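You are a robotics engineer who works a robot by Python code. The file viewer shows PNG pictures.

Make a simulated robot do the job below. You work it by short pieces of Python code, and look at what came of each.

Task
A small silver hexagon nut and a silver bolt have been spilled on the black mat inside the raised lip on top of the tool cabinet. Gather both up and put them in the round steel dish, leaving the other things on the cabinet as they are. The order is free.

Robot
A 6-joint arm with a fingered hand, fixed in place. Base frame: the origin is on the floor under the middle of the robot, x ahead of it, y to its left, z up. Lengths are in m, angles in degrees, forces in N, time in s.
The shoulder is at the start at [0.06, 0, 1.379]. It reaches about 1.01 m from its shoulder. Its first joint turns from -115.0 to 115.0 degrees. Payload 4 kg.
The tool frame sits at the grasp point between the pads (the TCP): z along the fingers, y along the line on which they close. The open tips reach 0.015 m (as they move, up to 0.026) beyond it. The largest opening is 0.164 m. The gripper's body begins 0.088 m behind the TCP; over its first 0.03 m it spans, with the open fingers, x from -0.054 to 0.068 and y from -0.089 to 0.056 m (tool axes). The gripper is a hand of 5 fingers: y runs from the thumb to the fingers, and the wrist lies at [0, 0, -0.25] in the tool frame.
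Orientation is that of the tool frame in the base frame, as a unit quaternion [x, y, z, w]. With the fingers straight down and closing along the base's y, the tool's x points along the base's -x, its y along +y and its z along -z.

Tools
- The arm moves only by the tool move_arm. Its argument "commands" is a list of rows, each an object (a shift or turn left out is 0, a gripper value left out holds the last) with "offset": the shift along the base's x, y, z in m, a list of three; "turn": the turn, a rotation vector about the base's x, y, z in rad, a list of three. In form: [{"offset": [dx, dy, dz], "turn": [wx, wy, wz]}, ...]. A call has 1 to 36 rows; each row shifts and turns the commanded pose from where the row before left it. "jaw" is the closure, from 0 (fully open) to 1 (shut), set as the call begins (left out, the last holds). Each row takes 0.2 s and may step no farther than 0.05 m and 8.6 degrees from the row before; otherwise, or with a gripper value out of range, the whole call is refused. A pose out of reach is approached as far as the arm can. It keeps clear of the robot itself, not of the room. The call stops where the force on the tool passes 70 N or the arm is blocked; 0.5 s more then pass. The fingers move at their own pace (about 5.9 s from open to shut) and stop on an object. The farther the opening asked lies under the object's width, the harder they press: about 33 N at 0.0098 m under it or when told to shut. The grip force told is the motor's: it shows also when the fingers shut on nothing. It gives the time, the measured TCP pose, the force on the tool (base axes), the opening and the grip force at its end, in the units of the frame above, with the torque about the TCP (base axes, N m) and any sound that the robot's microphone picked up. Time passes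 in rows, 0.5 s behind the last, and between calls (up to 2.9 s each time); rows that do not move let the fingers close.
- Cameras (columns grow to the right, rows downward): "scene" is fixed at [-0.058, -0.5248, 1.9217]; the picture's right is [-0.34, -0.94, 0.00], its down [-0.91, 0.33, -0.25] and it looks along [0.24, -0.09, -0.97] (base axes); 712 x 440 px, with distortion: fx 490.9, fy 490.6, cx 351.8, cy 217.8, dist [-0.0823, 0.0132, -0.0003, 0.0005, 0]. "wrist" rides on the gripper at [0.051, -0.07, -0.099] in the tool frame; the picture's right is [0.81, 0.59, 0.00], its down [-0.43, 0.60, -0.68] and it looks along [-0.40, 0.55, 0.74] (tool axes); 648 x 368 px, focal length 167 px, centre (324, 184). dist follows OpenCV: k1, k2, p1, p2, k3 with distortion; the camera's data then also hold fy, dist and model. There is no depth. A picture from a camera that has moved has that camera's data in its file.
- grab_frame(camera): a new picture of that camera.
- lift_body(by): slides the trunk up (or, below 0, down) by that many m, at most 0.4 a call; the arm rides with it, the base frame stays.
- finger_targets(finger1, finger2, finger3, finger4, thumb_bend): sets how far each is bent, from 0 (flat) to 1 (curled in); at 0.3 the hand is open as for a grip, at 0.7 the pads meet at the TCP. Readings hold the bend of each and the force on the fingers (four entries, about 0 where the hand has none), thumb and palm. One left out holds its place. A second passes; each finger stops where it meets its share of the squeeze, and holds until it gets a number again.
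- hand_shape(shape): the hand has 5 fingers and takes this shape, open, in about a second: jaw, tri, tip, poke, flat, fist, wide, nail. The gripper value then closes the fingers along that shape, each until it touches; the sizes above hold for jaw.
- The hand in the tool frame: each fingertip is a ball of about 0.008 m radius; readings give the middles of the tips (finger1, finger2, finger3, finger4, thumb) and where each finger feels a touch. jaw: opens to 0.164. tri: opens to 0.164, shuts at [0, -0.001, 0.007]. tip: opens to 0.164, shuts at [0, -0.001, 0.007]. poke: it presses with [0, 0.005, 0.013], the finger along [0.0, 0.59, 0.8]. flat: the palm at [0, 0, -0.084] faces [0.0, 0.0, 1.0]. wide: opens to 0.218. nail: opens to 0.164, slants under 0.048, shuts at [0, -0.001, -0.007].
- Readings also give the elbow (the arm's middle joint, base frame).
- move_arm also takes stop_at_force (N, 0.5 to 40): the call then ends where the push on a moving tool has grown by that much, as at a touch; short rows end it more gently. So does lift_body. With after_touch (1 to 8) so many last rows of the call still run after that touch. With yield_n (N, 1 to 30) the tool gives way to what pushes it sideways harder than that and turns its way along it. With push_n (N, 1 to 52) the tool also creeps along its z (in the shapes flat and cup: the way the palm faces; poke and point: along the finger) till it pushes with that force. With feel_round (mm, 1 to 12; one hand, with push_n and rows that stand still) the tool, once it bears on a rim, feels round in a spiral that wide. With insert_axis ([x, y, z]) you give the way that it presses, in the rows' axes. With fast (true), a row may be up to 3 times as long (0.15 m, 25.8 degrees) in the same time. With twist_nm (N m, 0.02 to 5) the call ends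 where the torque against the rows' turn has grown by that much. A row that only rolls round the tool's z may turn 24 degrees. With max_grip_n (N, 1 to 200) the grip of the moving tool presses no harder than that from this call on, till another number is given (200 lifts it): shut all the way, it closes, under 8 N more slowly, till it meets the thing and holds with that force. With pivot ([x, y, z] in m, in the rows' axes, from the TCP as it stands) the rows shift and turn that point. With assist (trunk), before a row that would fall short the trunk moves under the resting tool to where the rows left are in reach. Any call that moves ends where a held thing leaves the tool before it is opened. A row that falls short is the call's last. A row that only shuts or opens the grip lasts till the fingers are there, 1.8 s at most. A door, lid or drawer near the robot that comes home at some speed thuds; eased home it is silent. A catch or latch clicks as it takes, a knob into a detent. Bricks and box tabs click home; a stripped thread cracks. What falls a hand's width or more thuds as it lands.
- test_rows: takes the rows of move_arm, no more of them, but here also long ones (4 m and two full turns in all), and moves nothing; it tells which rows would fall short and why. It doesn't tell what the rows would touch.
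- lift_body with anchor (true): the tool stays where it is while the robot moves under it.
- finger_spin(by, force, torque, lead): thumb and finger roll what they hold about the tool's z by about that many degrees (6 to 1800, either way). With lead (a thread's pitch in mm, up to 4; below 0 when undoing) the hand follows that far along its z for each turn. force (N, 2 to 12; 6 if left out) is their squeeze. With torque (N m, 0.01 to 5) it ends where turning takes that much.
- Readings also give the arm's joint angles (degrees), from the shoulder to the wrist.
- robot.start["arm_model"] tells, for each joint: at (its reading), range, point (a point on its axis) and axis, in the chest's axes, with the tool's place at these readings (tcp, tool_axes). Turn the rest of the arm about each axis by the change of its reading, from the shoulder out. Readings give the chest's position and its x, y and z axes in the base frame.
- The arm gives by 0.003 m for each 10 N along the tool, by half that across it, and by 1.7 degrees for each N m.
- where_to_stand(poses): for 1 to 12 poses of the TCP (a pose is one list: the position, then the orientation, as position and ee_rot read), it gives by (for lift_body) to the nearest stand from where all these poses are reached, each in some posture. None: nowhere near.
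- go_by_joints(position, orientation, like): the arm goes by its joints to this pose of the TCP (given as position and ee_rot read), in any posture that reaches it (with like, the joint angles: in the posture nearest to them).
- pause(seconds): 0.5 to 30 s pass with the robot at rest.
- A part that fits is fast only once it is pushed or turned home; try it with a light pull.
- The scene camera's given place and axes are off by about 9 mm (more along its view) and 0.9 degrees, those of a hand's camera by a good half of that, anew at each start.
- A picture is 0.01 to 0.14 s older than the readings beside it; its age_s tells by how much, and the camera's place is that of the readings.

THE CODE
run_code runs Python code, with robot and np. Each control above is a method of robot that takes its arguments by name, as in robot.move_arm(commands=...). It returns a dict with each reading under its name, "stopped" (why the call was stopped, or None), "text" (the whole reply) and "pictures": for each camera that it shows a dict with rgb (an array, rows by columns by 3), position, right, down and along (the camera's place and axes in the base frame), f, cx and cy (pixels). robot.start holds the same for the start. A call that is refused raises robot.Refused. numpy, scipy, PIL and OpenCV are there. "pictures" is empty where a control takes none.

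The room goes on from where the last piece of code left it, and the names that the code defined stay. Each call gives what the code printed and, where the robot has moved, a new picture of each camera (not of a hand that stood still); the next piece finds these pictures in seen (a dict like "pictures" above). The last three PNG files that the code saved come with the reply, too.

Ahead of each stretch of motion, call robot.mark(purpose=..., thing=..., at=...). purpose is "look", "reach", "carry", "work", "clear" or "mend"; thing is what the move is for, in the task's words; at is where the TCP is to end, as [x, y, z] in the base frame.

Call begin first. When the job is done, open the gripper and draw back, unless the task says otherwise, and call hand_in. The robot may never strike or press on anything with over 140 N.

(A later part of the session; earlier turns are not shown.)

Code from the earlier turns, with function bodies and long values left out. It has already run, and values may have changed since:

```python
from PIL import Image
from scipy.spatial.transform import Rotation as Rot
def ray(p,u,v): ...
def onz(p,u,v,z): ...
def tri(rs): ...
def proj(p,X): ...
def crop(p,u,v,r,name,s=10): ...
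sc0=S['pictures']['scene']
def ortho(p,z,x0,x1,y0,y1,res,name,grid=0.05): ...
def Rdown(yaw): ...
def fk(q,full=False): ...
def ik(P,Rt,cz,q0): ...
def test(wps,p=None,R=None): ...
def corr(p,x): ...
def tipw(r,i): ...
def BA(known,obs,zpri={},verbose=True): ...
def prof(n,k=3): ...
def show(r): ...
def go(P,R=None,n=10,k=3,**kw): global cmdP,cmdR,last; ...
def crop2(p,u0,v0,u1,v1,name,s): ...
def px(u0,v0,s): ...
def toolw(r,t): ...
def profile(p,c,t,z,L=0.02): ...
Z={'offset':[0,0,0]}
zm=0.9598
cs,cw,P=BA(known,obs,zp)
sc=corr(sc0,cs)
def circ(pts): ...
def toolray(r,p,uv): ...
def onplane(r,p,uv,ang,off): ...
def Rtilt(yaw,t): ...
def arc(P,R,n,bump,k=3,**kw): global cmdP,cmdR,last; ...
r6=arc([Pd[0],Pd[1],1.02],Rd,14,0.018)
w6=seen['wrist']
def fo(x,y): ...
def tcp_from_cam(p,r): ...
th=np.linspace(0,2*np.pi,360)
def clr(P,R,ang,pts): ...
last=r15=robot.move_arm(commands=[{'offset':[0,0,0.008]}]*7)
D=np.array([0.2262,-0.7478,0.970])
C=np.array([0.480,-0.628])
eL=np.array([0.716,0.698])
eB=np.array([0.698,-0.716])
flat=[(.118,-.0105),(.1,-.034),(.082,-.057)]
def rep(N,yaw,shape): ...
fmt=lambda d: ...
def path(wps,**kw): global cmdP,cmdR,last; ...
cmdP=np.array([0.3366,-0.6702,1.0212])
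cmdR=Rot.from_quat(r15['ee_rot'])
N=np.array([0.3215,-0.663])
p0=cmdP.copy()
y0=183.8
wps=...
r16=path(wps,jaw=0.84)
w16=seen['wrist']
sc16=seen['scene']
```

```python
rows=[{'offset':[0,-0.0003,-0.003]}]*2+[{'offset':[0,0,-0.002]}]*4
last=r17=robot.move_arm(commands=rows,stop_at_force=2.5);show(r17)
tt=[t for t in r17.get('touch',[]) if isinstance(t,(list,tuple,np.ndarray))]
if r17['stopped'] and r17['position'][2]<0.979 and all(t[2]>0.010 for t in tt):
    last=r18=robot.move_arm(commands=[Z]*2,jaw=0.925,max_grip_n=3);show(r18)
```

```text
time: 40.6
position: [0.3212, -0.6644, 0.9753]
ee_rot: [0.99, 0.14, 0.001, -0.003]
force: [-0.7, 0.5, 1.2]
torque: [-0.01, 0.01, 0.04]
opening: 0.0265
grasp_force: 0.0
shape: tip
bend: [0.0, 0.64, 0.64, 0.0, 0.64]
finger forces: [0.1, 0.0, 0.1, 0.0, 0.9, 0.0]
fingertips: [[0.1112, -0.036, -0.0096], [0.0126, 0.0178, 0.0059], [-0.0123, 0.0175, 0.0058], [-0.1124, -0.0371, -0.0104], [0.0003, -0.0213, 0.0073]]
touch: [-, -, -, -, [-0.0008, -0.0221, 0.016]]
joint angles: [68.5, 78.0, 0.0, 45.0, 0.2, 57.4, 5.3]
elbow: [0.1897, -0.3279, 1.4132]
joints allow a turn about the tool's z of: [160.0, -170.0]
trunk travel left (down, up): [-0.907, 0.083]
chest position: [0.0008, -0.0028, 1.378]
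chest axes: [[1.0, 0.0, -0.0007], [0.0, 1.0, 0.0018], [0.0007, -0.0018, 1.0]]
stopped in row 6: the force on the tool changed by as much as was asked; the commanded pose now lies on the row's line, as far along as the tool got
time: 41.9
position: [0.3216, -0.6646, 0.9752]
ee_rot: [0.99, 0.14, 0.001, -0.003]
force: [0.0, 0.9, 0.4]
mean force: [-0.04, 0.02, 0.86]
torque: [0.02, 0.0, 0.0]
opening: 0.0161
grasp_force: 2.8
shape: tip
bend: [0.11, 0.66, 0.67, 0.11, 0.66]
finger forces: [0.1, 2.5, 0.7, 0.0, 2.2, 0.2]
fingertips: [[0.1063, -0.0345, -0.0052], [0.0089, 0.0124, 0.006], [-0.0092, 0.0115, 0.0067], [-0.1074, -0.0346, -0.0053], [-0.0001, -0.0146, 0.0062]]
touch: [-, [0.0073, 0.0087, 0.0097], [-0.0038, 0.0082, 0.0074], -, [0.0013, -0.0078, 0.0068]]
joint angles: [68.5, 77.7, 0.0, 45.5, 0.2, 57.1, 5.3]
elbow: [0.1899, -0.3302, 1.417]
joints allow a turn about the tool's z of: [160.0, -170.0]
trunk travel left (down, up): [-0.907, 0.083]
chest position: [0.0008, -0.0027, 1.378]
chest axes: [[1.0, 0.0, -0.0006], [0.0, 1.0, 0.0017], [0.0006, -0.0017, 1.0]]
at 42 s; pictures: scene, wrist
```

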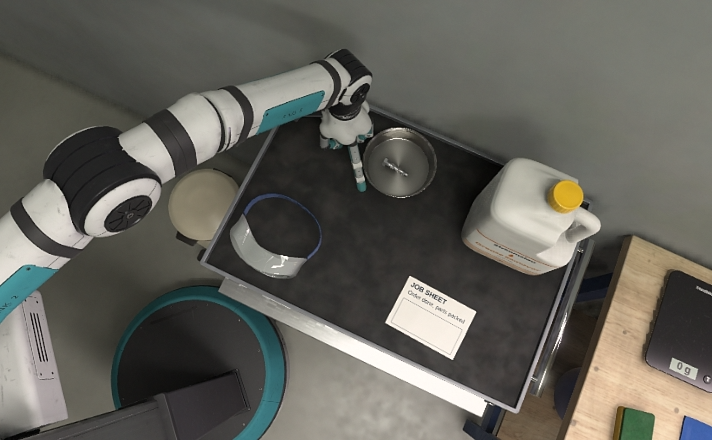

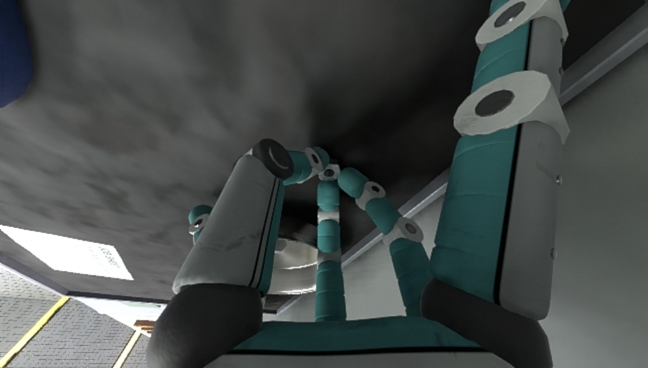

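```python
cmdP=np.array([0.3215,-0.6636,0.976])
p0=cmdP.copy();N2=np.array([0.320,-0.628])
robot.mark(purpose='mend',thing='silver hexagon nut',at=[0.320,-0.628,0.977])
ss=[.06,.2,.38,.56,.73,.87,.96,1];sr=[0,.05,.17,.36,.58,.78,.93,1]
wps=[(np.r_[p0[:2]+(N2-p0[:2])*s,p0[2]+0.001],Rdown(196-33*q)) for s,q in zip(ss,sr)]
for (P_,R_),q in zip(wps,sr): print(fmt(rep(P_[:2],196-33*q,'tip')))
r19=path(wps)
if r19['stopped'] is None:
    last=r=robot.move_arm(commands=[Z],jaw=0.84);show(r)
    r20=go([0.320,-0.628,1.028],Rdown(168),n=5,k=2)
```

```text
f2 56.6 f3 2.6 f4 6.1 th 58.8 lip 12.5
f2 58.2 f3 3.8 f4 14.0 th 62.7 lip 9.9
f2 59.1 f3 5.0 f4 27.4 th 68.1 lip 7.6
f2 57.2 f3 6.4 f4 44.3 th 74.2 lip 7.5
f2 54.0 f3 9.3 f4 61.6 th 80.1 lip 10.0
f2 50.7 f3 13.0 f4 75.9 th 84.9 lip 14.0
f2 48.0 f3 16.5 f4 85.5 th 88.0 lip 18.2
f2 46.7 f3 18.3 f4 89.7 th 89.3 lip 20.5
time: 43.9
position: [0.32, -0.6292, 0.9777]
ee_rot: [0.989, -0.146, 0.002, 0.0]
force: [1.0, -1.0, 0.5]
torque: [-0.01, 0.01, 0.0]
opening: 0.0156
grasp_force: 2.9
shape: tip
bend: [0.11, 0.67, 0.68, 0.11, 0.67]
finger forces: [0.1, 1.8, 0.3, 0.1, 1.5, 0.0]
fingertips: [[0.1063, -0.0345, -0.0054], [0.009, 0.0119, 0.006], [-0.0083, 0.0114, 0.0047], [-0.1074, -0.0346, -0.0053], [0.0001, -0.0144, 0.0071]]
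touch: [-, [0.0081, 0.0073, 0.0086], -, -, [0.0024, -0.0082, 0.0078]]
joint angles: [67.6, 70.2, 0.0, 60.2, 0.1, 49.3, 39.2]
elbow: [0.1902, -0.3187, 1.4646]
joints allow a turn about the tool's z of: [130.0, -210.0]
trunk travel left (down, up): [-0.907, 0.083]
chest position: [0.0009, -0.0027, 1.378]
chest axes: [[1.0, 0.0, -0.0007], [0.0, 1.0, 0.0017], [0.0007, -0.0017, 1.0]]
time: 45.4
position: [0.32, -0.6294, 0.9776]
ee_rot: [0.989, -0.145, 0.001, 0.001]
force: [0.0, -0.4, -0.5]
mean force: [0.13, -0.23, 0.12]
torque: [0.02, -0.01, 0.02]
opening: 0.0252
grasp_force: 0.0
shape: tip
bend: [0.02, 0.64, 0.63, 0.0, 0.64]
finger forces: [0.0, 0.0, 0.1, 0.0, 0.0, 0.1]
fingertips: [[0.1112, -0.0368, -0.0089], [0.0121, 0.0175, 0.007], [-0.0122, 0.0169, 0.0075], [-0.1121, -0.0358, -0.01], [0.0001, -0.0218, 0.0076]]
joint angles: [67.6, 70.3, 0.0, 60.2, 0.1, 49.3, 39.0]
elbow: [0.1902, -0.3164, 1.4596]
joints allow a turn about the tool's z of: [130.0, -210.0]
trunk travel left (down, up): [-0.907, 0.083]
chest position: [0.0009, -0.0027, 1.378]
chest axes: [[1.0, 0.0, -0.0007], [0.0, 1.0, 0.0018], [0.0007, -0.0018, 1.0]]
time: 46.8
position: [0.322, -0.6288, 1.0264]
ee_rot: [0.995, -0.104, 0.002, 0.002]
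force: [-0.3, 0.3, -0.3]
torque: [-0.02, -0.02, -0.01]
opening: 0.0252
grasp_force: 0.0
shape: tip
bend: [0.0, 0.64, 0.63, 0.0, 0.64]
finger forces: [0.1, 0.0, 0.1, 0.0, 0.1, 0.1]
fingertips: [[0.1134, -0.037, -0.0104], [0.0121, 0.0175, 0.007], [-0.0122, 0.0169, 0.0075], [-0.1121, -0.0358, -0.01], [0.0001, -0.0218, 0.0076]]
joint angles: [67.5, 64.3, 0.0, 63.7, 0.1, 51.7, 34.4]
elbow: [0.1894, -0.3094, 1.4958]
joints allow a turn about the tool's z of: [130.0, -200.0]
trunk travel left (down, up): [-0.907, 0.083]
chest position: [0.0009, -0.0026, 1.378]
chest axes: [[1.0, 0.0, -0.0007], [0.0, 1.0, 0.0017], [0.0007, -0.0017, 1.0]]
at 47 s; pictures: scene, wrist
```

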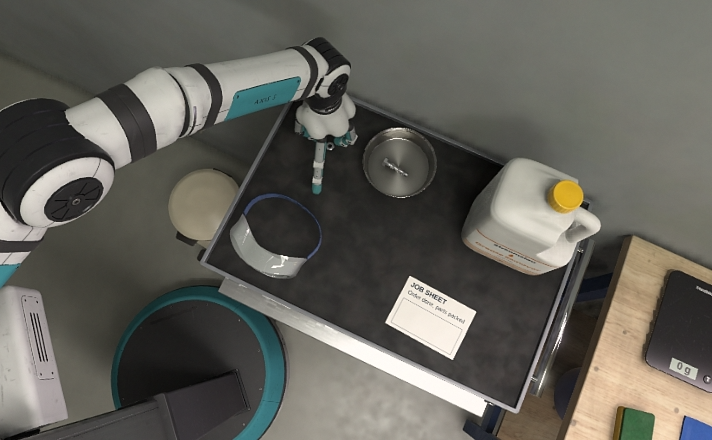

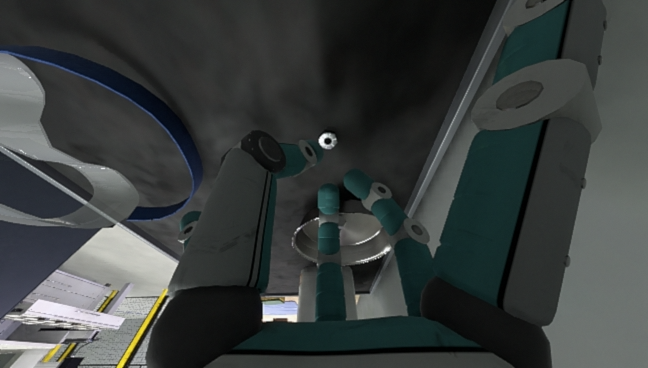

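```python
w20=seen['wrist']
robot.mark(purpose='reach',thing='silver hexagon nut',at=[0.321,-0.629,0.961])
last=r21=robot.hand_shape(shape='nail');show(r21)
w21=robot.grab_frame(camera='wrist')['pictures']['wrist']
ortho(corr(w21,cw),zm+.008,0.29,0.35,-0.66,-0.60,0.00008,'b.png',0.01)
print(tcp_from_cam(w21,r21))
```

```text
time: 47.7
position: [0.3219, -0.6287, 1.0261]
ee_rot: [0.995, -0.104, 0.001, 0.002]
force: [0.2, 0.6, 0.4]
torque: [0.0, 0.05, 0.04]
opening: 0.1556
grasp_force: 0.0
shape: nail
bend: [0.0, 0.31, 0.31, 0.0, 0.32]
finger forces: [0.0, 0.1, 0.0, 0.1, 0.0, 0.0]
fingertips: [[0.1134, -0.037, -0.0104], [0.0518, 0.0724, 0.0071], [-0.0524, 0.072, 0.0063], [-0.1121, -0.0358, -0.01], [0.0008, -0.0894, 0.0073]]
joint angles: [67.5, 64.3, 0.0, 63.6, 0.1, 51.8, 34.4]
elbow: [0.1894, -0.3094, 1.4958]
trunk travel left (down, up): [-0.907, 0.083]
chest position: [0.0009, -0.0027, 1.378]
chest axes: [[1.0, 0.0, -0.0007], [0.0, 1.0, 0.0017], [0.0007, -0.0017, 1.0]]
[ 0.3213 -0.6291  1.027 ]
at 48 s; pictures: scene, wrist, b.png
```

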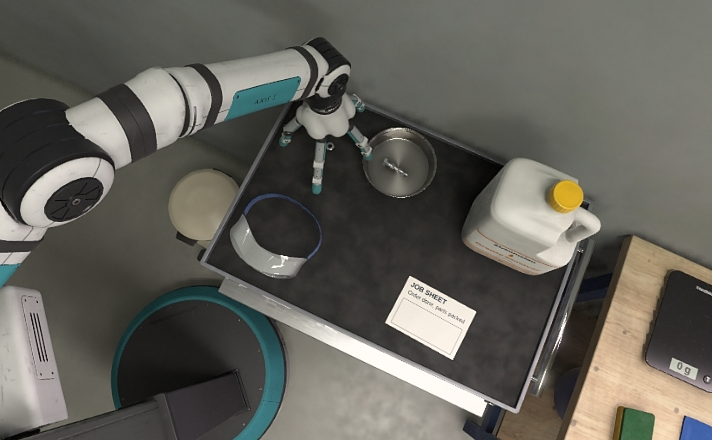

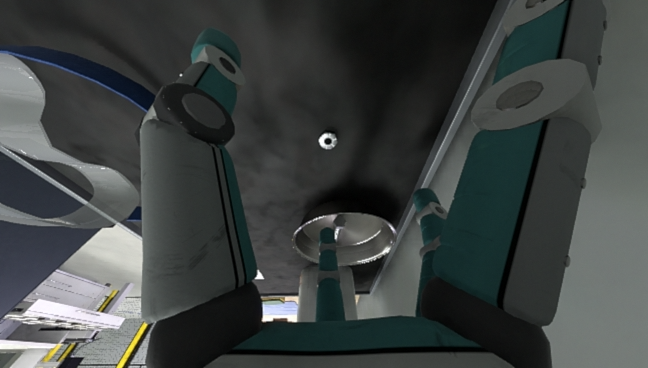

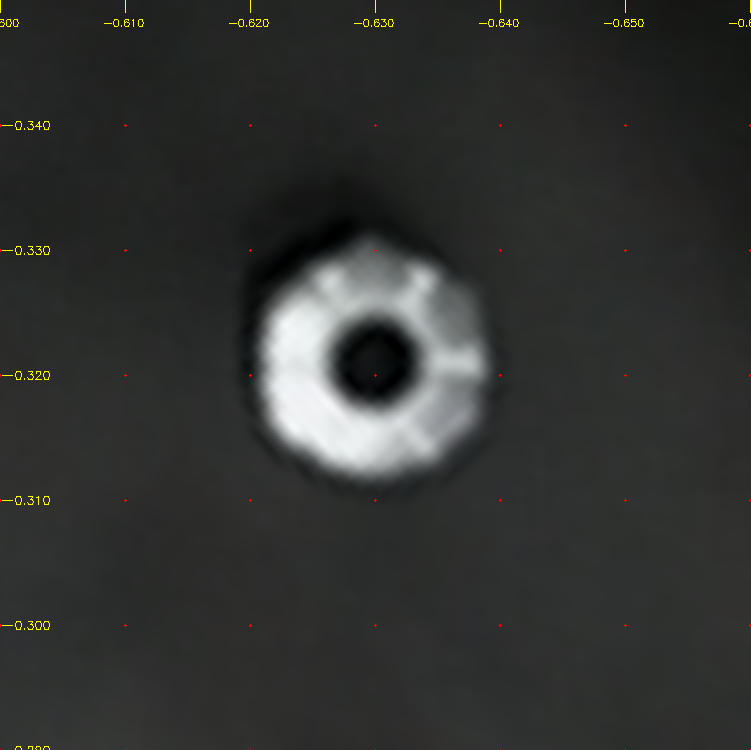

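```python
N=np.array([0.321,-0.630]);print(fmt(rep(N,175,'nail')))
p0=cmdP.copy();tg=np.array([0.3198,-0.6288])
tt_=np.arange(1,25)*0.2
zz=np.interp(tt_,[0,1.6,2.4,3.8,4.6,4.8],[1.028,1.027,1.020,1.0,0.979,0.976])
s=np.clip(tt_/3,0,1)
wps=[(np.r_[p0[:2]+(tg-p0[:2])*q,z],Rdown(168+7*q)) for q,z in zip(s,zz)]
r22=path(wps,jaw=0.84,max_grip_n=200)
```

```text
f2 57.0 f3 5.4 f4 68.3 th 87.3 lip 6.2
time: 53.0
position: [0.3201, -0.6304, 0.9747]
ee_rot: [0.999, -0.044, 0.005, -0.003]
force: [1.1, 0.6, -0.2]
torque: [-0.04, -0.02, -0.01]
opening: 0.0257
grasp_force: 0.1
shape: nail
bend: [0.0, 0.7, 0.7, 0.0, 0.58]
finger forces: [0.0, 0.0, 0.1, 0.0, 0.0, 0.0]
fingertips: [[0.1134, -0.037, -0.0104], [0.0114, 0.0172, -0.0072], [-0.0129, 0.0165, -0.0069], [-0.1119, -0.0361, -0.0115], [-0.0001, -0.0206, -0.0072]]
joint angles: [67.8, 70.8, 0.0, 59.4, 0.7, 49.7, 26.7]
elbow: [0.1909, -0.32, 1.4596]
joints allow a turn about the tool's z of: [140.0, -200.0]
trunk travel left (down, up): [-0.907, 0.083]
chest position: [0.0009, -0.0027, 1.378]
chest axes: [[1.0, 0.0, -0.0007], [0.0, 1.0, 0.0018], [0.0007, -0.0018, 1.0]]
at 53 s; pictures: scene, wrist
```

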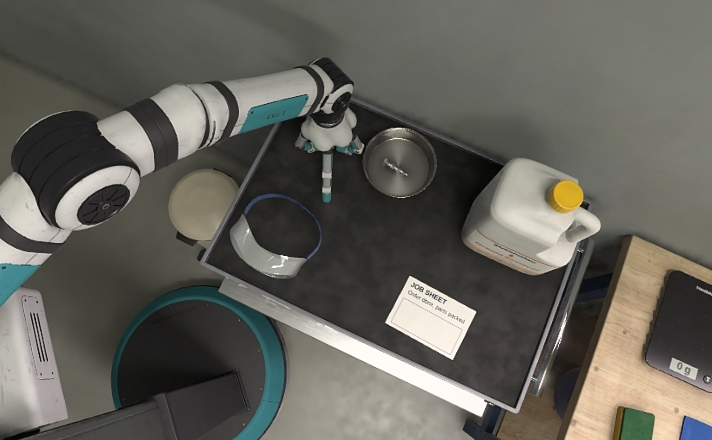

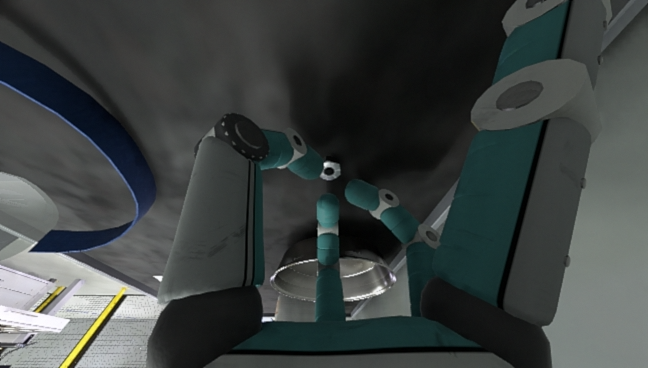

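```python
w22=seen['wrist'];sc22=seen['scene']
ortho(corr(w22,cw),zm+.008,0.29,0.35,-0.66,-0.60,0.00008,'b.png',0.01)
print(tcp_from_cam(w22,r22))
crop2(sc22,280,95,415,225,'c.png',7)
```

```text
[ 0.3192 -0.631   0.9739]
c.png 280 95 7
at 53 s; pictures: b.png, c.png
```

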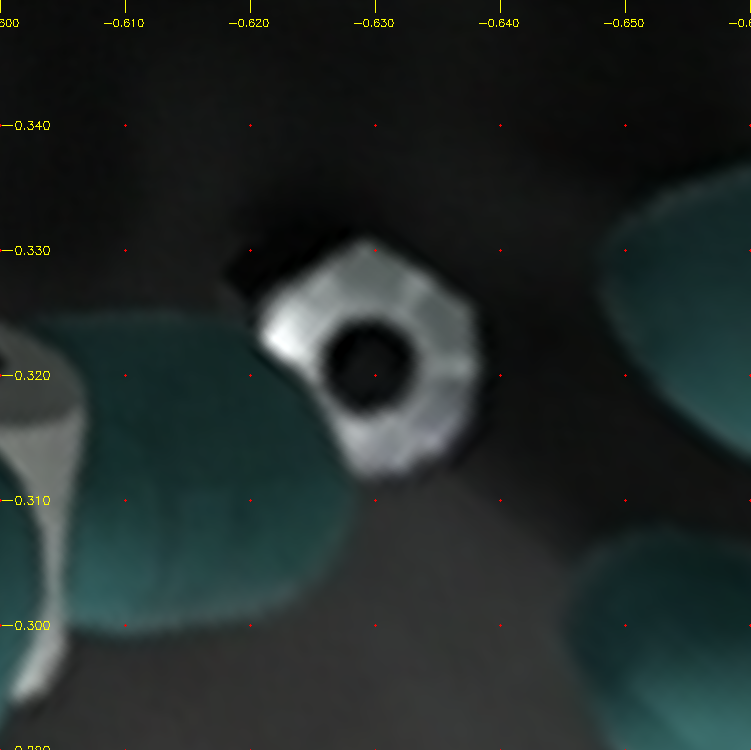

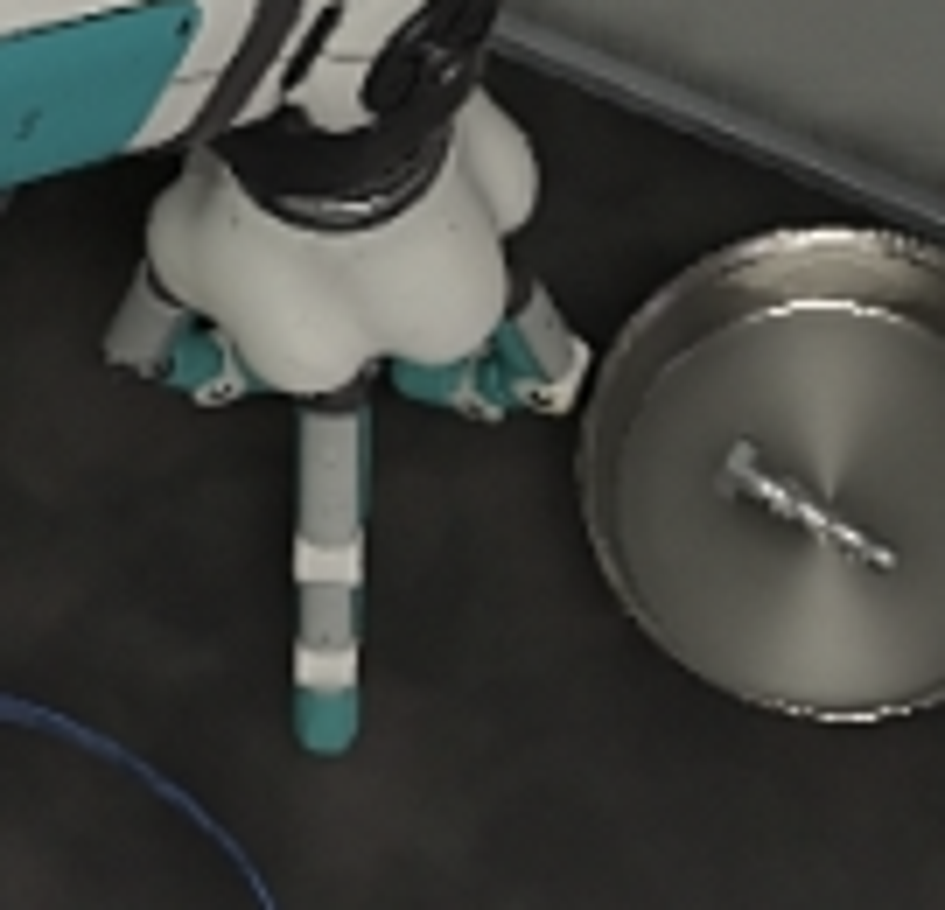

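```python
rows=[{'offset':[0.0008,0.0007,-0.003]},{'offset':[0.0006,0.0006,-0.003]},{'offset':[0,0,-0.003]}]+[{'offset':[0,0,-0.002]}]*5
last=r23=robot.move_arm(commands=rows,stop_at_force=2.5);show(r23)
tt=[t for t in r23.get('touch',[]) if isinstance(t,(list,tuple,np.ndarray))]
if r23['stopped'] and r23['position'][2]<0.9635 and all(t[2]>-0.004 and abs(t[0])<0.03 for t in tt):
    r=robot.move_arm(commands=[Z]*2,push_n=3);show(r)
    last=r24=robot.move_arm(commands=[Z]*3,jaw=1,max_grip_n=5,push_n=3);show(r24)
```

```text
time: 55.2
position: [0.3213, -0.6298, 0.9598]
ee_rot: [0.999, -0.044, 0.004, -0.002]
force: [-0.6, -0.8, 0.9]
torque: [-0.04, -0.01, 0.03]
opening: 0.0268
grasp_force: 0.2
shape: nail
bend: [0.0, 0.7, 0.7, 0.0, 0.57]
finger forces: [0.0, 0.3, 0.3, 0.0, 0.0, 0.0]
fingertips: [[0.1134, -0.037, -0.0104], [0.013, 0.017, -0.0079], [-0.0113, 0.0172, -0.0077], [-0.1119, -0.0361, -0.0115], [0.0004, -0.0209, -0.0085]]
touch: [-, [0.0129, 0.0171, -0.0007], -, -, -]
joint angles: [67.6, 72.5, 0.0, 58.5, 0.7, 48.9, 26.9]
elbow: [0.1938, -0.3194, 1.4487]
joints allow a turn about the tool's z of: [140.0, -200.0]
trunk travel left (down, up): [-0.907, 0.083]
chest position: [0.0008, -0.0027, 1.378]
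chest axes: [[1.0, 0.0, -0.0007], [0.0, 1.0, 0.0017], [0.0007, -0.0017, 1.0]]
stopped in row 8: the force on the tool changed by as much as was asked; the commanded pose now lies on the row's line, as far along as the tool got
time: 56.0
position: [0.3215, -0.63, 0.9593]
ee_rot: [0.999, -0.044, 0.004, -0.002]
force: [0.0, 0.6, 4.2]
mean force: [-0.41, 0.0, 2.8]
torque: [0.02, -0.02, -0.04]
opening: 0.0275
grasp_force: 0.1
shape: nail
bend: [0.0, 0.7, 0.7, 0.0, 0.57]
finger forces: [0.0, 1.4, 1.3, 0.1, 2.0, 0.1]
fingertips: [[0.1134, -0.037, -0.0104], [0.012, 0.0173, -0.0072], [-0.0113, 0.0172, -0.0077], [-0.1119, -0.0361, -0.0115], [0.0004, -0.0209, -0.0085]]
touch: [-, [0.0121, 0.0167, -0.0004], [-0.0133, 0.0169, 0.0003], -, [-0.0006, -0.0216, -0.0005]]
joint angles: [67.6, 72.6, 0.0, 58.4, 0.7, 48.8, 26.9]
elbow: [0.1934, -0.3211, 1.4474]
joints allow a turn about the tool's z of: [140.0, -200.0]
trunk travel left (down, up): [-0.907, 0.083]
chest position: [0.0015, -0.0019, 1.3781]
chest axes: [[1.0, 0.0, -0.0005], [0.0, 1.0, 0.0014], [0.0005, -0.0014, 1.0]]
time: 57.7
position: [0.3228, -0.6281, 0.9611]
ee_rot: [0.999, -0.044, 0.004, -0.002]
force: [0.5, 0.9, 5.0]
mean force: [0.23, -0.17, 3.7]
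torque: [0.2, -0.07, 0.0]
opening: 0.0154
grasp_force: 4.8
shape: nail
bend: [0.12, 0.72, 0.72, 0.11, 0.61]
finger forces: [3.0, 2.3, 2.0, 2.4, 3.5, 0.0]
fingertips: [[0.1048, -0.0338, -0.0039], [0.0095, 0.0116, -0.0079], [-0.01, 0.0114, -0.0084], [-0.1066, -0.0348, -0.005], [-0.0001, -0.0153, -0.0072]]
touch: [[0.1046, -0.0343, 0.0022], [0.0052, 0.0074, -0.0074], [-0.0037, 0.0081, -0.0077], [-0.1073, -0.0359, 0.0013], [0.0001, -0.0092, -0.0081]]
joint angles: [67.6, 72.4, 0.0, 58.6, 0.6, 49.0, 27.0]
elbow: [0.1932, -0.3233, 1.4438]
joints allow a turn about the tool's z of: [140.0, -200.0]
trunk travel left (down, up): [-0.907, 0.083]
chest position: [0.0016, -0.0017, 1.378]
chest axes: [[1.0, 0.0001, -0.0006], [-0.0001, 1.0, 0.0012], [0.0006, -0.0012, 1.0]]
at 58 s; pictures: scene, wrist
```

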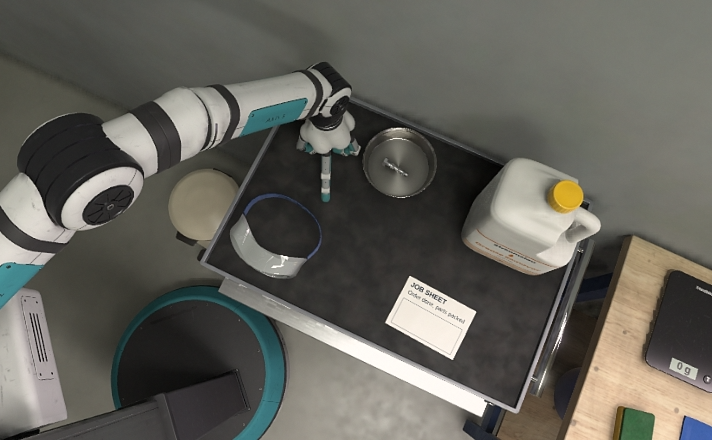

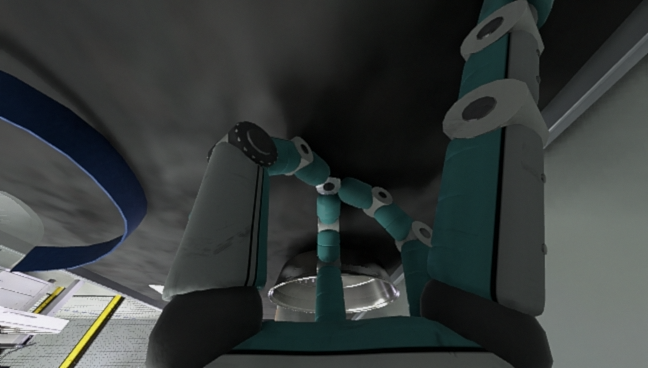

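```python
w24=seen['wrist']
robot.mark(purpose='carry',thing='silver hexagon nut',at=[0.322,-0.629,0.993])
last=r25=robot.move_arm(commands=[{'offset':[0,0,0.008]}]*4);show(r25)
w25=robot.grab_frame(camera='wrist')['pictures']['wrist']
crop2(w24,290,150,370,220,'a.png',10);crop2(w25,290,150,370,220,'b.png',10)
ortho(corr(sc22,cs),zm+.015,0.13,0.33,-0.85,-0.65,0.00025,'c.png',0.02);
```

```text
time: 58.9
position: [0.3201, -0.6281, 0.9915]
ee_rot: [0.999, -0.042, 0.002, 0.0]
force: [0.7, -0.3, 0.2]
torque: [0.01, -0.01, 0.0]
opening: 0.0152
grasp_force: 5.3
shape: nail
bend: [0.18, 0.72, 0.72, 0.16, 0.61]
finger forces: [0.1, 2.3, 2.1, 0.2, 3.4, 0.0]
fingertips: [[0.0975, -0.0317, 0.0011], [0.0095, 0.0116, -0.0079], [-0.01, 0.0114, -0.0084], [-0.1018, -0.0337, -0.0013], [-0.0001, -0.0153, -0.0072]]
touch: [-, [0.0056, 0.0077, -0.0077], [-0.0044, 0.0084, -0.0082], -, [0.0006, -0.0088, -0.0074]]
joint angles: [67.6, 68.4, 0.0, 61.5, 0.4, 49.8, 27.1]
elbow: [0.1931, -0.3177, 1.4719]
joints allow a turn about the tool's z of: [140.0, -200.0]
trunk travel left (down, up): [-0.907, 0.083]
chest position: [0.0017, -0.0023, 1.378]
chest axes: [[1.0, 0.0, -0.0007], [0.0, 1.0, 0.0017], [0.0007, -0.0017, 1.0]]
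a.png 290 150 10
b.png 290 150 10
at 59 s; pictures: scene, wrist, a.png, b.png, c.png
```

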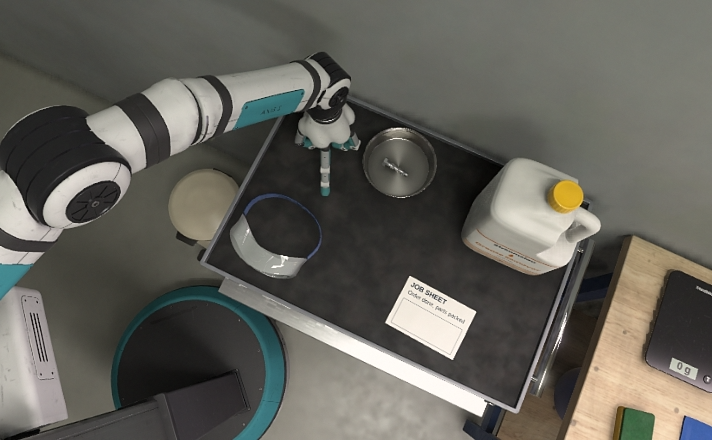

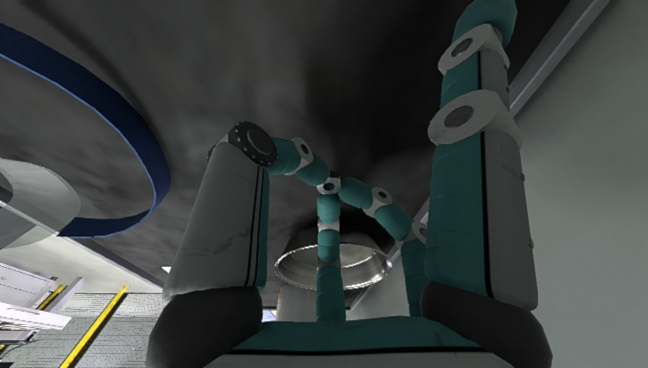

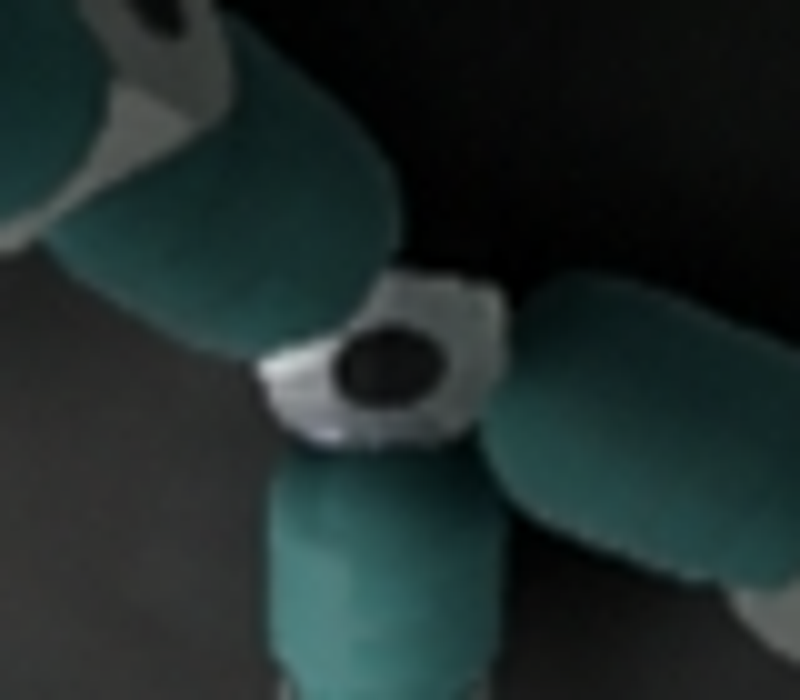

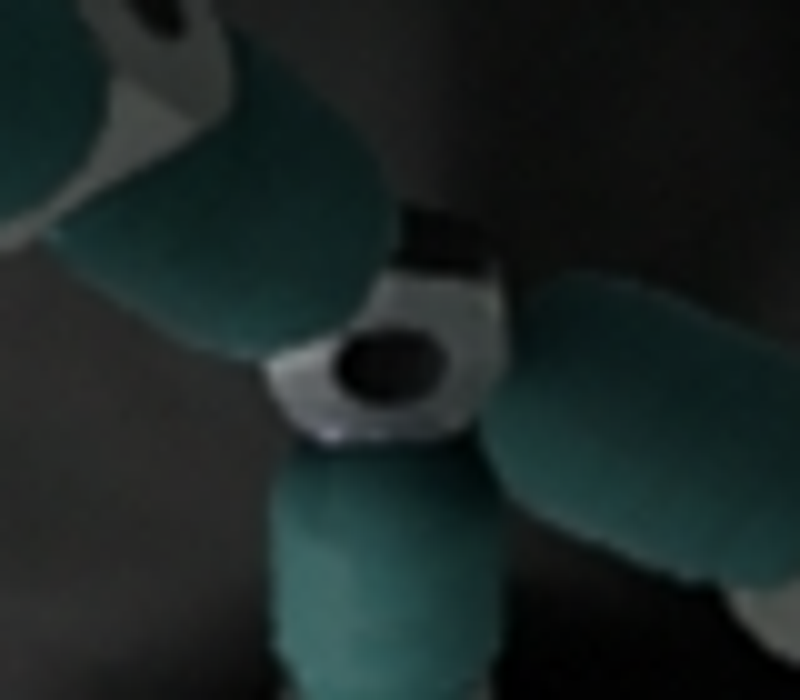

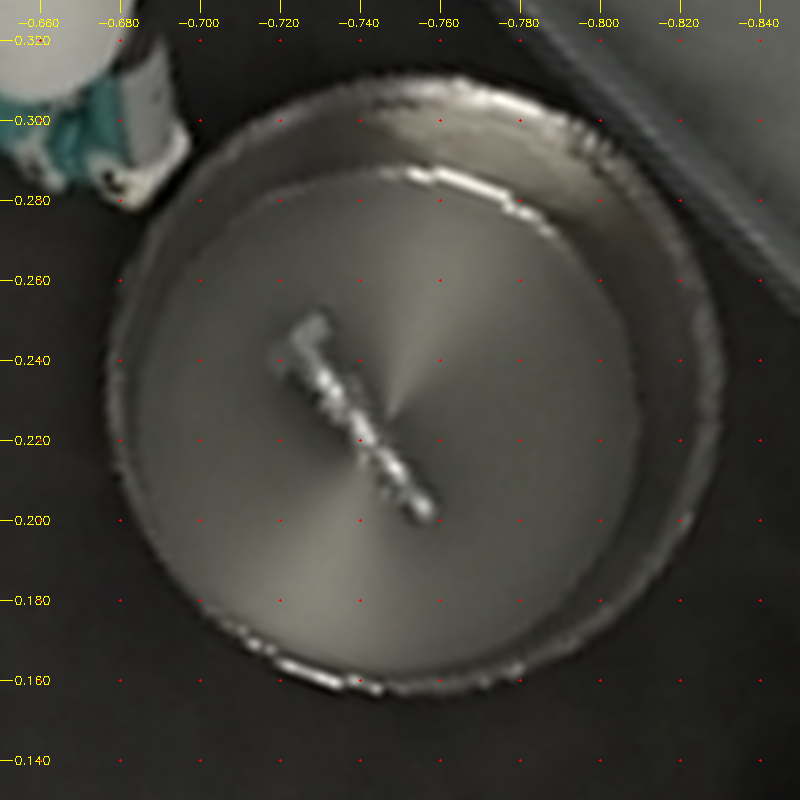

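```python
w25=seen['wrist']
d1=onplane(r25,w25,(462,47),-18,.008);p1=onplane(r25,w25,(458,117),-18,.009)
print(d1,p1,'at .23:',onplane(r6,w6,(469,42),-18,.008),onplane(r6,w6,(482,106),-18,.009))
sp=[(.094,.005),tuple(d1),tuple(p1)]
f=[(.021,-.007),(.0415,-.015),(.061,-.043),(.045,-.095)];t=[(.021,-.007),(.042,-.018),(.063,-.049),(.045,-.095)]
for off,tl in [(0.008,8),(0.011,9)]:
  for z in [0.984,0.987,0.990]:
    R=Rtilt(213,tl);Pp=np.r_[D[:2]+off*Rdown(213).apply([0,1,0])[:2],z]
    print(off,Pp,'f1',clr(Pp,R,-18,sp),'f4',clr(Pp,R,198,sp),'f2',clr(Pp,R,54,f),'f3',clr(Pp,R,126,f),'th',clr(Pp,R,270,t),ik(Pp+[-.001,.003,0],R,1.378,[80,70,0,40,0,60,0]))
```

```text
[ 0.0894 -0.0181] [ 0.0721 -0.0463] at .23: [ 0.0935 -0.0132] [ 0.078  -0.0451]
0.008 [ 0.2306 -0.7545  0.984 ] f1 9.3 f4 9.3 f2 27.3 f3 27.3 th 26.1 (array([ 78.3,  85.7,   0. ,  29.2,   3.5,  57.7, -22.9]), 0.0)
0.008 [ 0.2306 -0.7545  0.987 ] f1 10.7 f4 10.7 f2 28.7 f3 28.7 th 28.1 (array([ 78.3,  85.1,   0. ,  29.8,   3.5,  57.7, -22.9]), 0.0)
0.008 [ 0.2306 -0.7545  0.99  ] f1 12.2 f4 12.2 f2 30.1 f3 30.1 th 30.1 (array([ 78.3,  84.6,   0. ,  30.3,   3.5,  57.7, -22.9]), 0.0)
0.011 [ 0.2322 -0.757   0.984 ] f1 8.4 f4 8.5 f2 25.7 f3 25.7 th 27.1 (array([ 78.3,  85.2,   0. ,  30.2,   4. ,  56.3, -23.3]), 0.0)
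0.011 [ 0.2322 -0.757   0.987 ] f1 9.9 f4 9.9 f2 27.1 f3 27.1 th 29.1 (array([ 78.3,  84.7,   0. ,  30.8,   4. ,  56.2, -23.3]), 0.0)
0.011 [ 0.2322 -0.757   0.99  ] f1 11.4 f4 11.4 f2 28.4 f3 28.4 th 31.2 (array([ 78.3,  84.2,   0. ,  31.3,   4. ,  56.2, -23.3]), 0.0)
at 59 s; pictures: none, as the robot has not moved
```

```python
for off,tl in [(-0.022,1),(-0.022,2),(0.009,7)]:
  for z in [0.984,0.988,0.992,0.996]:
    R=Rtilt(213,tl);Pp=np.r_[D[:2]+off*Rdown(213).apply([0,1,0])[:2],z]
    print(off,tl,Pp,'f1',clr(Pp,R,-18,sp),'f2',clr(Pp,R,54,f),'th',clr(Pp,R,270,t),ik(Pp+[-.001,.003,0],R,1.378,[80,70,0,40,0,60,0]))
```

```text
-0.022 1 [ 0.2142 -0.7293  0.984 ] f1 20.3 f2 40.7 th 9.5 (array([ 78.2,  85.4,   0. ,  29.3,   0.4,  64.4, -21.4]), 0.0)
-0.022 1 [ 0.2142 -0.7293  0.988 ] f1 22.3 f2 42.8 th 11.8 (array([ 78.2,  84.7,   0. ,  30. ,   0.4,  64.3, -21.4]), 0.0)
-0.022 1 [ 0.2142 -0.7293  0.992 ] f1 24.2 f2 45.0 th 14.1 (array([ 78.2,  84.1,   0. ,  30.7,   0.4,  64.3, -21.4]), 0.0)
-0.022 1 [ 0.2142 -0.7293  0.996 ] f1 24.9 f2 47.2 th 16.8 (array([ 78.2,  83.4,   0. ,  31.3,   0.4,  64.3, -21.4]), 0.0)
-0.022 2 [ 0.2142 -0.7293  0.984 ] f1 20.2 f2 41.4 th 8.7 (array([ 78.4,  83.6,   0. ,  32.9,   0.9,  61.7, -21.8]), 0.0)
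-0.022 2 [ 0.2142 -0.7293  0.988 ] f1 22.2 f2 43.6 th 11.1 (array([ 78.4,  83. ,   0. ,  33.5,   0.9,  61.7, -21.8]), 0.0)
-0.022 2 [ 0.2142 -0.7293  0.992 ] f1 24.2 f2 45.7 th 13.4 (array([ 78.4,  82.3,   0. ,  34.1,   0.9,  61.7, -21.8]), 0.0)
-0.022 2 [ 0.2142 -0.7293  0.996 ] f1 24.9 f2 47.7 th 16.1 (array([ 78.4,  81.7,   0. ,  34.6,   0.9,  61.8, -21.8]), 0.0)
0.009 7 [ 0.2311 -0.7553  0.984 ] f1 9.3 f2 25.8 th 28.0 (array([ 78.1,  88.6,   0. ,  23.5,   2.9,  61.4, -22.4]), 0.0)
0.009 7 [ 0.2311 -0.7553  0.988 ] f1 11.3 f2 27.8 th 30.6 (array([ 78.1,  87.7,   0. ,  24.6,   2.9,  61.2, -22.4]), 0.0)
0.009 7 [ 0.2311 -0.7553  0.992 ] f1 12.7 f2 29.7 th 33.3 (array([ 78.1,  86.9,   0. ,  25.6,   2.9,  61. , -22.4]), 0.0)
0.009 7 [ 0.2311 -0.7553  0.996 ] f1 13.4 f2 31.7 th 35.9 (array([ 78.1,  86.1,   0. ,  26.4,   2.9,  60.9, -22.4]), 0.0)
at 59 s; pictures: none, as the robot has not moved
```

```python
cmdP=np.array([0.3205,-0.628,0.9925]);cmdR=Rdown(175)
Re=Rtilt(213,1);Pe=np.r_[D[:2]-0.022*Rdown(213).apply([0,1,0])[:2],0.992]
B=[cmdP.copy(),cmdP+[0,0,.055],Pe+[0,0,.05],Pe+[0,0,.012]]
n=14;s=np.cumsum(prof(n,2));wv=(Re*cmdR.inv()).as_rotvec()
wps=[((1-u)**3*B[0]+3*u*(1-u)**2*B[1]+3*u*u*(1-u)*B[2]+u**3*B[3],Rot.from_rotvec(wv*(3*u*u-2*u**3))*cmdR) for u in s]
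m=[min(clr(p_,R_,-18,sp),clr(p_,R_,198,sp),clr(p_,R_,54,f),clr(p_,R_,126,f),clr(p_,R_,270,t)) for p_,R_ in wps];print(m)
assert min(m)>17
robot.mark(purpose='carry',thing='silver hexagon nut',at=Pe.tolist())
r26=path(wps)
if r26['stopped'] is None:
    r27=go(Pe,Re,n=3,k=0,stop_at_force=2.5)
    if r27['stopped'] is None:
        robot.mark(purpose='clear',thing='silver hexagon nut',at=[0.13,-0.60,1.13])
        last=r28=robot.move_arm(commands=[Z],jaw=0.865);show(r28)
```

```text
[np.float64(35.2), np.float64(37.7), np.float64(38.3), np.float64(39.2), np.float64(39.0), np.float64(37.8), np.float64(31.6), np.float64(28.3), np.float64(26.0), np.float64(24.5), np.float64(24.8), np.float64(26.2), np.float64(26.1), np.float64(23.4)]
time: 62.2
position: [0.2147, -0.7297, 1.0022]
ee_rot: [0.959, 0.285, 0.005, 0.005]
force: [-0.1, 0.0, -0.8]
torque: [-0.01, -0.02, -0.03]
opening: 0.0148
grasp_force: 4.7
shape: nail
bend: [0.18, 0.72, 0.72, 0.18, 0.61]
finger forces: [0.1, 2.8, 2.3, 0.0, 3.8, 0.1]
fingertips: [[0.0975, -0.0317, 0.0011], [0.0095, 0.0116, -0.0079], [-0.01, 0.0114, -0.0084], [-0.0976, -0.0321, 0.0012], [-0.0001, -0.0153, -0.0072]]
touch: [-, [0.0053, 0.0071, -0.0087], [-0.0041, 0.0076, -0.0086], -, [0.0009, -0.0089, -0.0077]]
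joint angles: [78.2, 83.3, 0.0, 30.5, 0.7, 65.5, -21.5]
elbow: [0.1316, -0.3456, 1.3814]
joints allow a turn about the tool's z of: [190.0, -150.0]
trunk travel left (down, up): [-0.907, 0.083]
chest position: [-0.0001, -0.003, 1.3784]
chest axes: [[1.0, 0.0, -0.0003], [0.0, 1.0, 0.0021], [0.0003, -0.0021, 1.0]]
time: 63.1
position: [0.2151, -0.7293, 0.9923]
ee_rot: [0.959, 0.284, 0.005, 0.005]
force: [-0.7, -0.2, -0.6]
torque: [0.02, 0.02, -0.01]
opening: 0.0148
grasp_force: 5.1
shape: nail
bend: [0.18, 0.72, 0.72, 0.18, 0.61]
finger forces: [0.1, 2.8, 2.2, 0.0, 3.8, 0.0]
fingertips: [[0.0975, -0.0317, 0.0011], [0.0095, 0.0116, -0.0079], [-0.01, 0.0114, -0.0084], [-0.0976, -0.0321, 0.0012], [-0.0001, -0.0153, -0.0072]]
touch: [-, [0.0054, 0.0073, -0.0078], [-0.0046, 0.008, -0.0081], -, [0.0004, -0.0091, -0.0084]]
joint angles: [78.1, 85.0, 0.0, 28.9, 0.7, 65.4, -21.5]
elbow: [0.135, -0.3437, 1.3708]
joints allow a turn about the tool's z of: [190.0, -150.0]
trunk travel left (down, up): [-0.907, 0.083]
chest position: [-0.0001, -0.0031, 1.3784]
chest axes: [[1.0, 0.0, -0.0003], [0.0, 1.0, 0.0022], [0.0003, -0.0022, 1.0]]
time: 64.4
position: [0.2151, -0.7294, 0.9927]
ee_rot: [0.959, 0.283, 0.004, 0.006]
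force: [0.5, 0.1, 0.2]
mean force: [-0.01, 0.17, 0.06]
torque: [-0.01, 0.01, -0.01]
opening: 0.0215
grasp_force: 0.3
shape: nail
bend: [0.13, 0.71, 0.71, 0.1, 0.59]
finger forces: [0.0, 0.1, 0.0, 0.0, 0.3, 0.1]
fingertips: [[0.1043, -0.0338, -0.0036], [0.0112, 0.0152, -0.0074], [-0.0103, 0.0154, -0.008], [-0.1069, -0.0347, -0.0057], [0.0001, -0.019, -0.0077]]
joint angles: [78.1, 84.9, 0.0, 28.9, 0.7, 65.4, -21.5]
elbow: [0.135, -0.3437, 1.3708]
joints allow a turn about the tool's z of: [190.0, -150.0]
trunk travel left (down, up): [-0.907, 0.083]
chest position: [-0.0001, -0.003, 1.3784]
chest axes: [[1.0, 0.0, -0.0003], [0.0, 1.0, 0.0021], [0.0003, -0.0021, 1.0]]
at 64 s; pictures: scene, wrist
```

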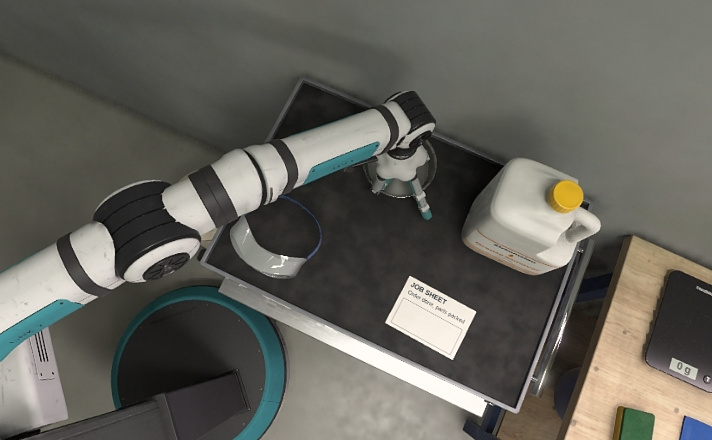

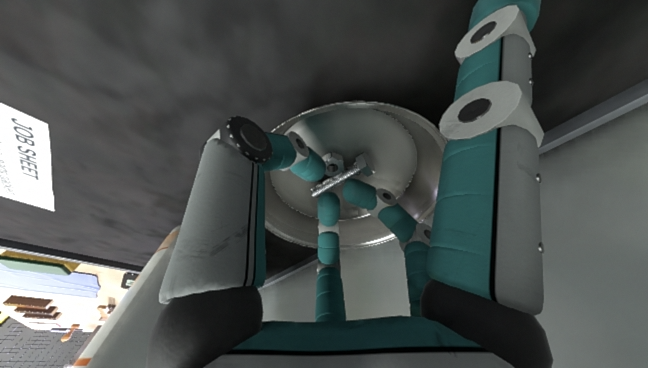

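```python
Pf=np.array([0.08,-0.52,1.2])
robot.mark(purpose='clear',thing='round steel dish',at=Pf.tolist())
r=go(cmdP+[0,0,0.035],n=3,k=1)
B=[cmdP.copy(),cmdP+[0,0,.09],Pf+[0.04,-0.07,-0.01],Pf]
s=np.cumsum(prof(18,3))
r29=path([((1-u)**3*B[0]+3*u*(1-u)**2*B[1]+3*u*u*(1-u)*B[2]+u**3*B[3],cmdR) for u in s],jaw=0)
```

```text
time: 65.5
position: [0.2168, -0.7312, 1.0257]
ee_rot: [0.959, 0.283, 0.005, 0.007]
force: [-0.1, -0.5, 0.3]
torque: [-0.05, 0.01, -0.01]
opening: 0.0221
grasp_force: 0.0
shape: nail
bend: [0.08, 0.71, 0.71, 0.0, 0.59]
finger forces: [0.1, 0.0, 0.0, 0.0, 0.0, 0.1]
fingertips: [[0.1091, -0.0357, -0.0074], [0.011, 0.0157, -0.0072], [-0.0103, 0.0154, -0.008], [-0.1119, -0.0362, -0.009], [0.0001, -0.019, -0.0077]]
joint angles: [78.1, 80.0, 0.0, 33.2, 0.7, 66.0, -21.4]
elbow: [0.1328, -0.3465, 1.4006]
joints allow a turn about the tool's z of: [190.0, -150.0]
trunk travel left (down, up): [-0.907, 0.083]
chest position: [-0.0001, -0.0029, 1.3784]
chest axes: [[1.0, 0.0, -0.0003], [0.0, 1.0, 0.0021], [0.0003, -0.0021, 1.0]]
time: 70.4
position: [0.0804, -0.5192, 1.1983]
ee_rot: [0.959, 0.284, 0.005, 0.006]
force: [-0.3, 0.4, 0.1]
torque: [-0.04, 0.0, 0.0]
opening: 0.1634
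grasp_force: 0.1
shape: nail
bend: [0.08, 0.3, 0.3, 0.0, 0.3]
finger forces: [0.0, 0.0, 0.0, 0.0, 0.0, 0.1]
fingertips: [[0.1091, -0.0357, -0.0074], [0.0528, 0.0735, 0.0071], [-0.0527, 0.0729, 0.0066], [-0.1138, -0.0372, -0.0106], [-0.0004, -0.0897, 0.0058]]
joint angles: [88.0, 24.8, 0.0, 105.8, 1.0, 48.8, -31.7]
elbow: [0.0667, -0.1813, 1.6839]
joints allow a turn about the tool's z of: [200.0, -140.0]
trunk travel left (down, up): [-0.907, 0.083]
chest position: [-0.0008, -0.0012, 1.3784]
chest axes: [[1.0, 0.0, 0.0002], [0.0, 1.0, 0.001], [-0.0002, -0.001, 1.0]]
at 70 s; pictures: scene, wrist
```

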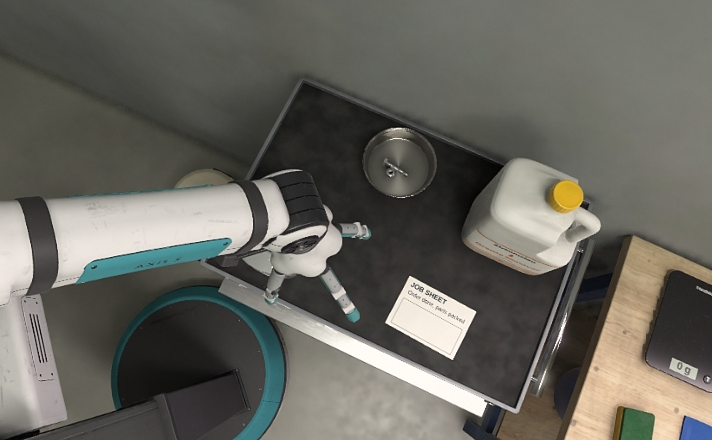

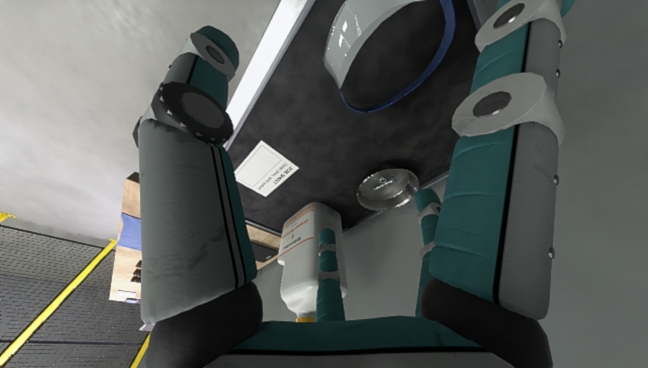

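```python
r=robot.pause(seconds=1);print(r['opening'],r['position'])
scf=robot.grab_frame(camera='scene')['pictures']['scene']
crop2(scf,335,115,445,205,'a.png',9)
Image.fromarray(((scf['rgb'].astype(float)+sc0['rgb'])/2).astype('u1')).resize((1424,880),Image.BICUBIC).save('b.png')
```

```text
0.1634 [0.0798, -0.5206, 1.198]
a.png 335 115 9
at 71 s; pictures: scene, wrist, a.png, b.png
```

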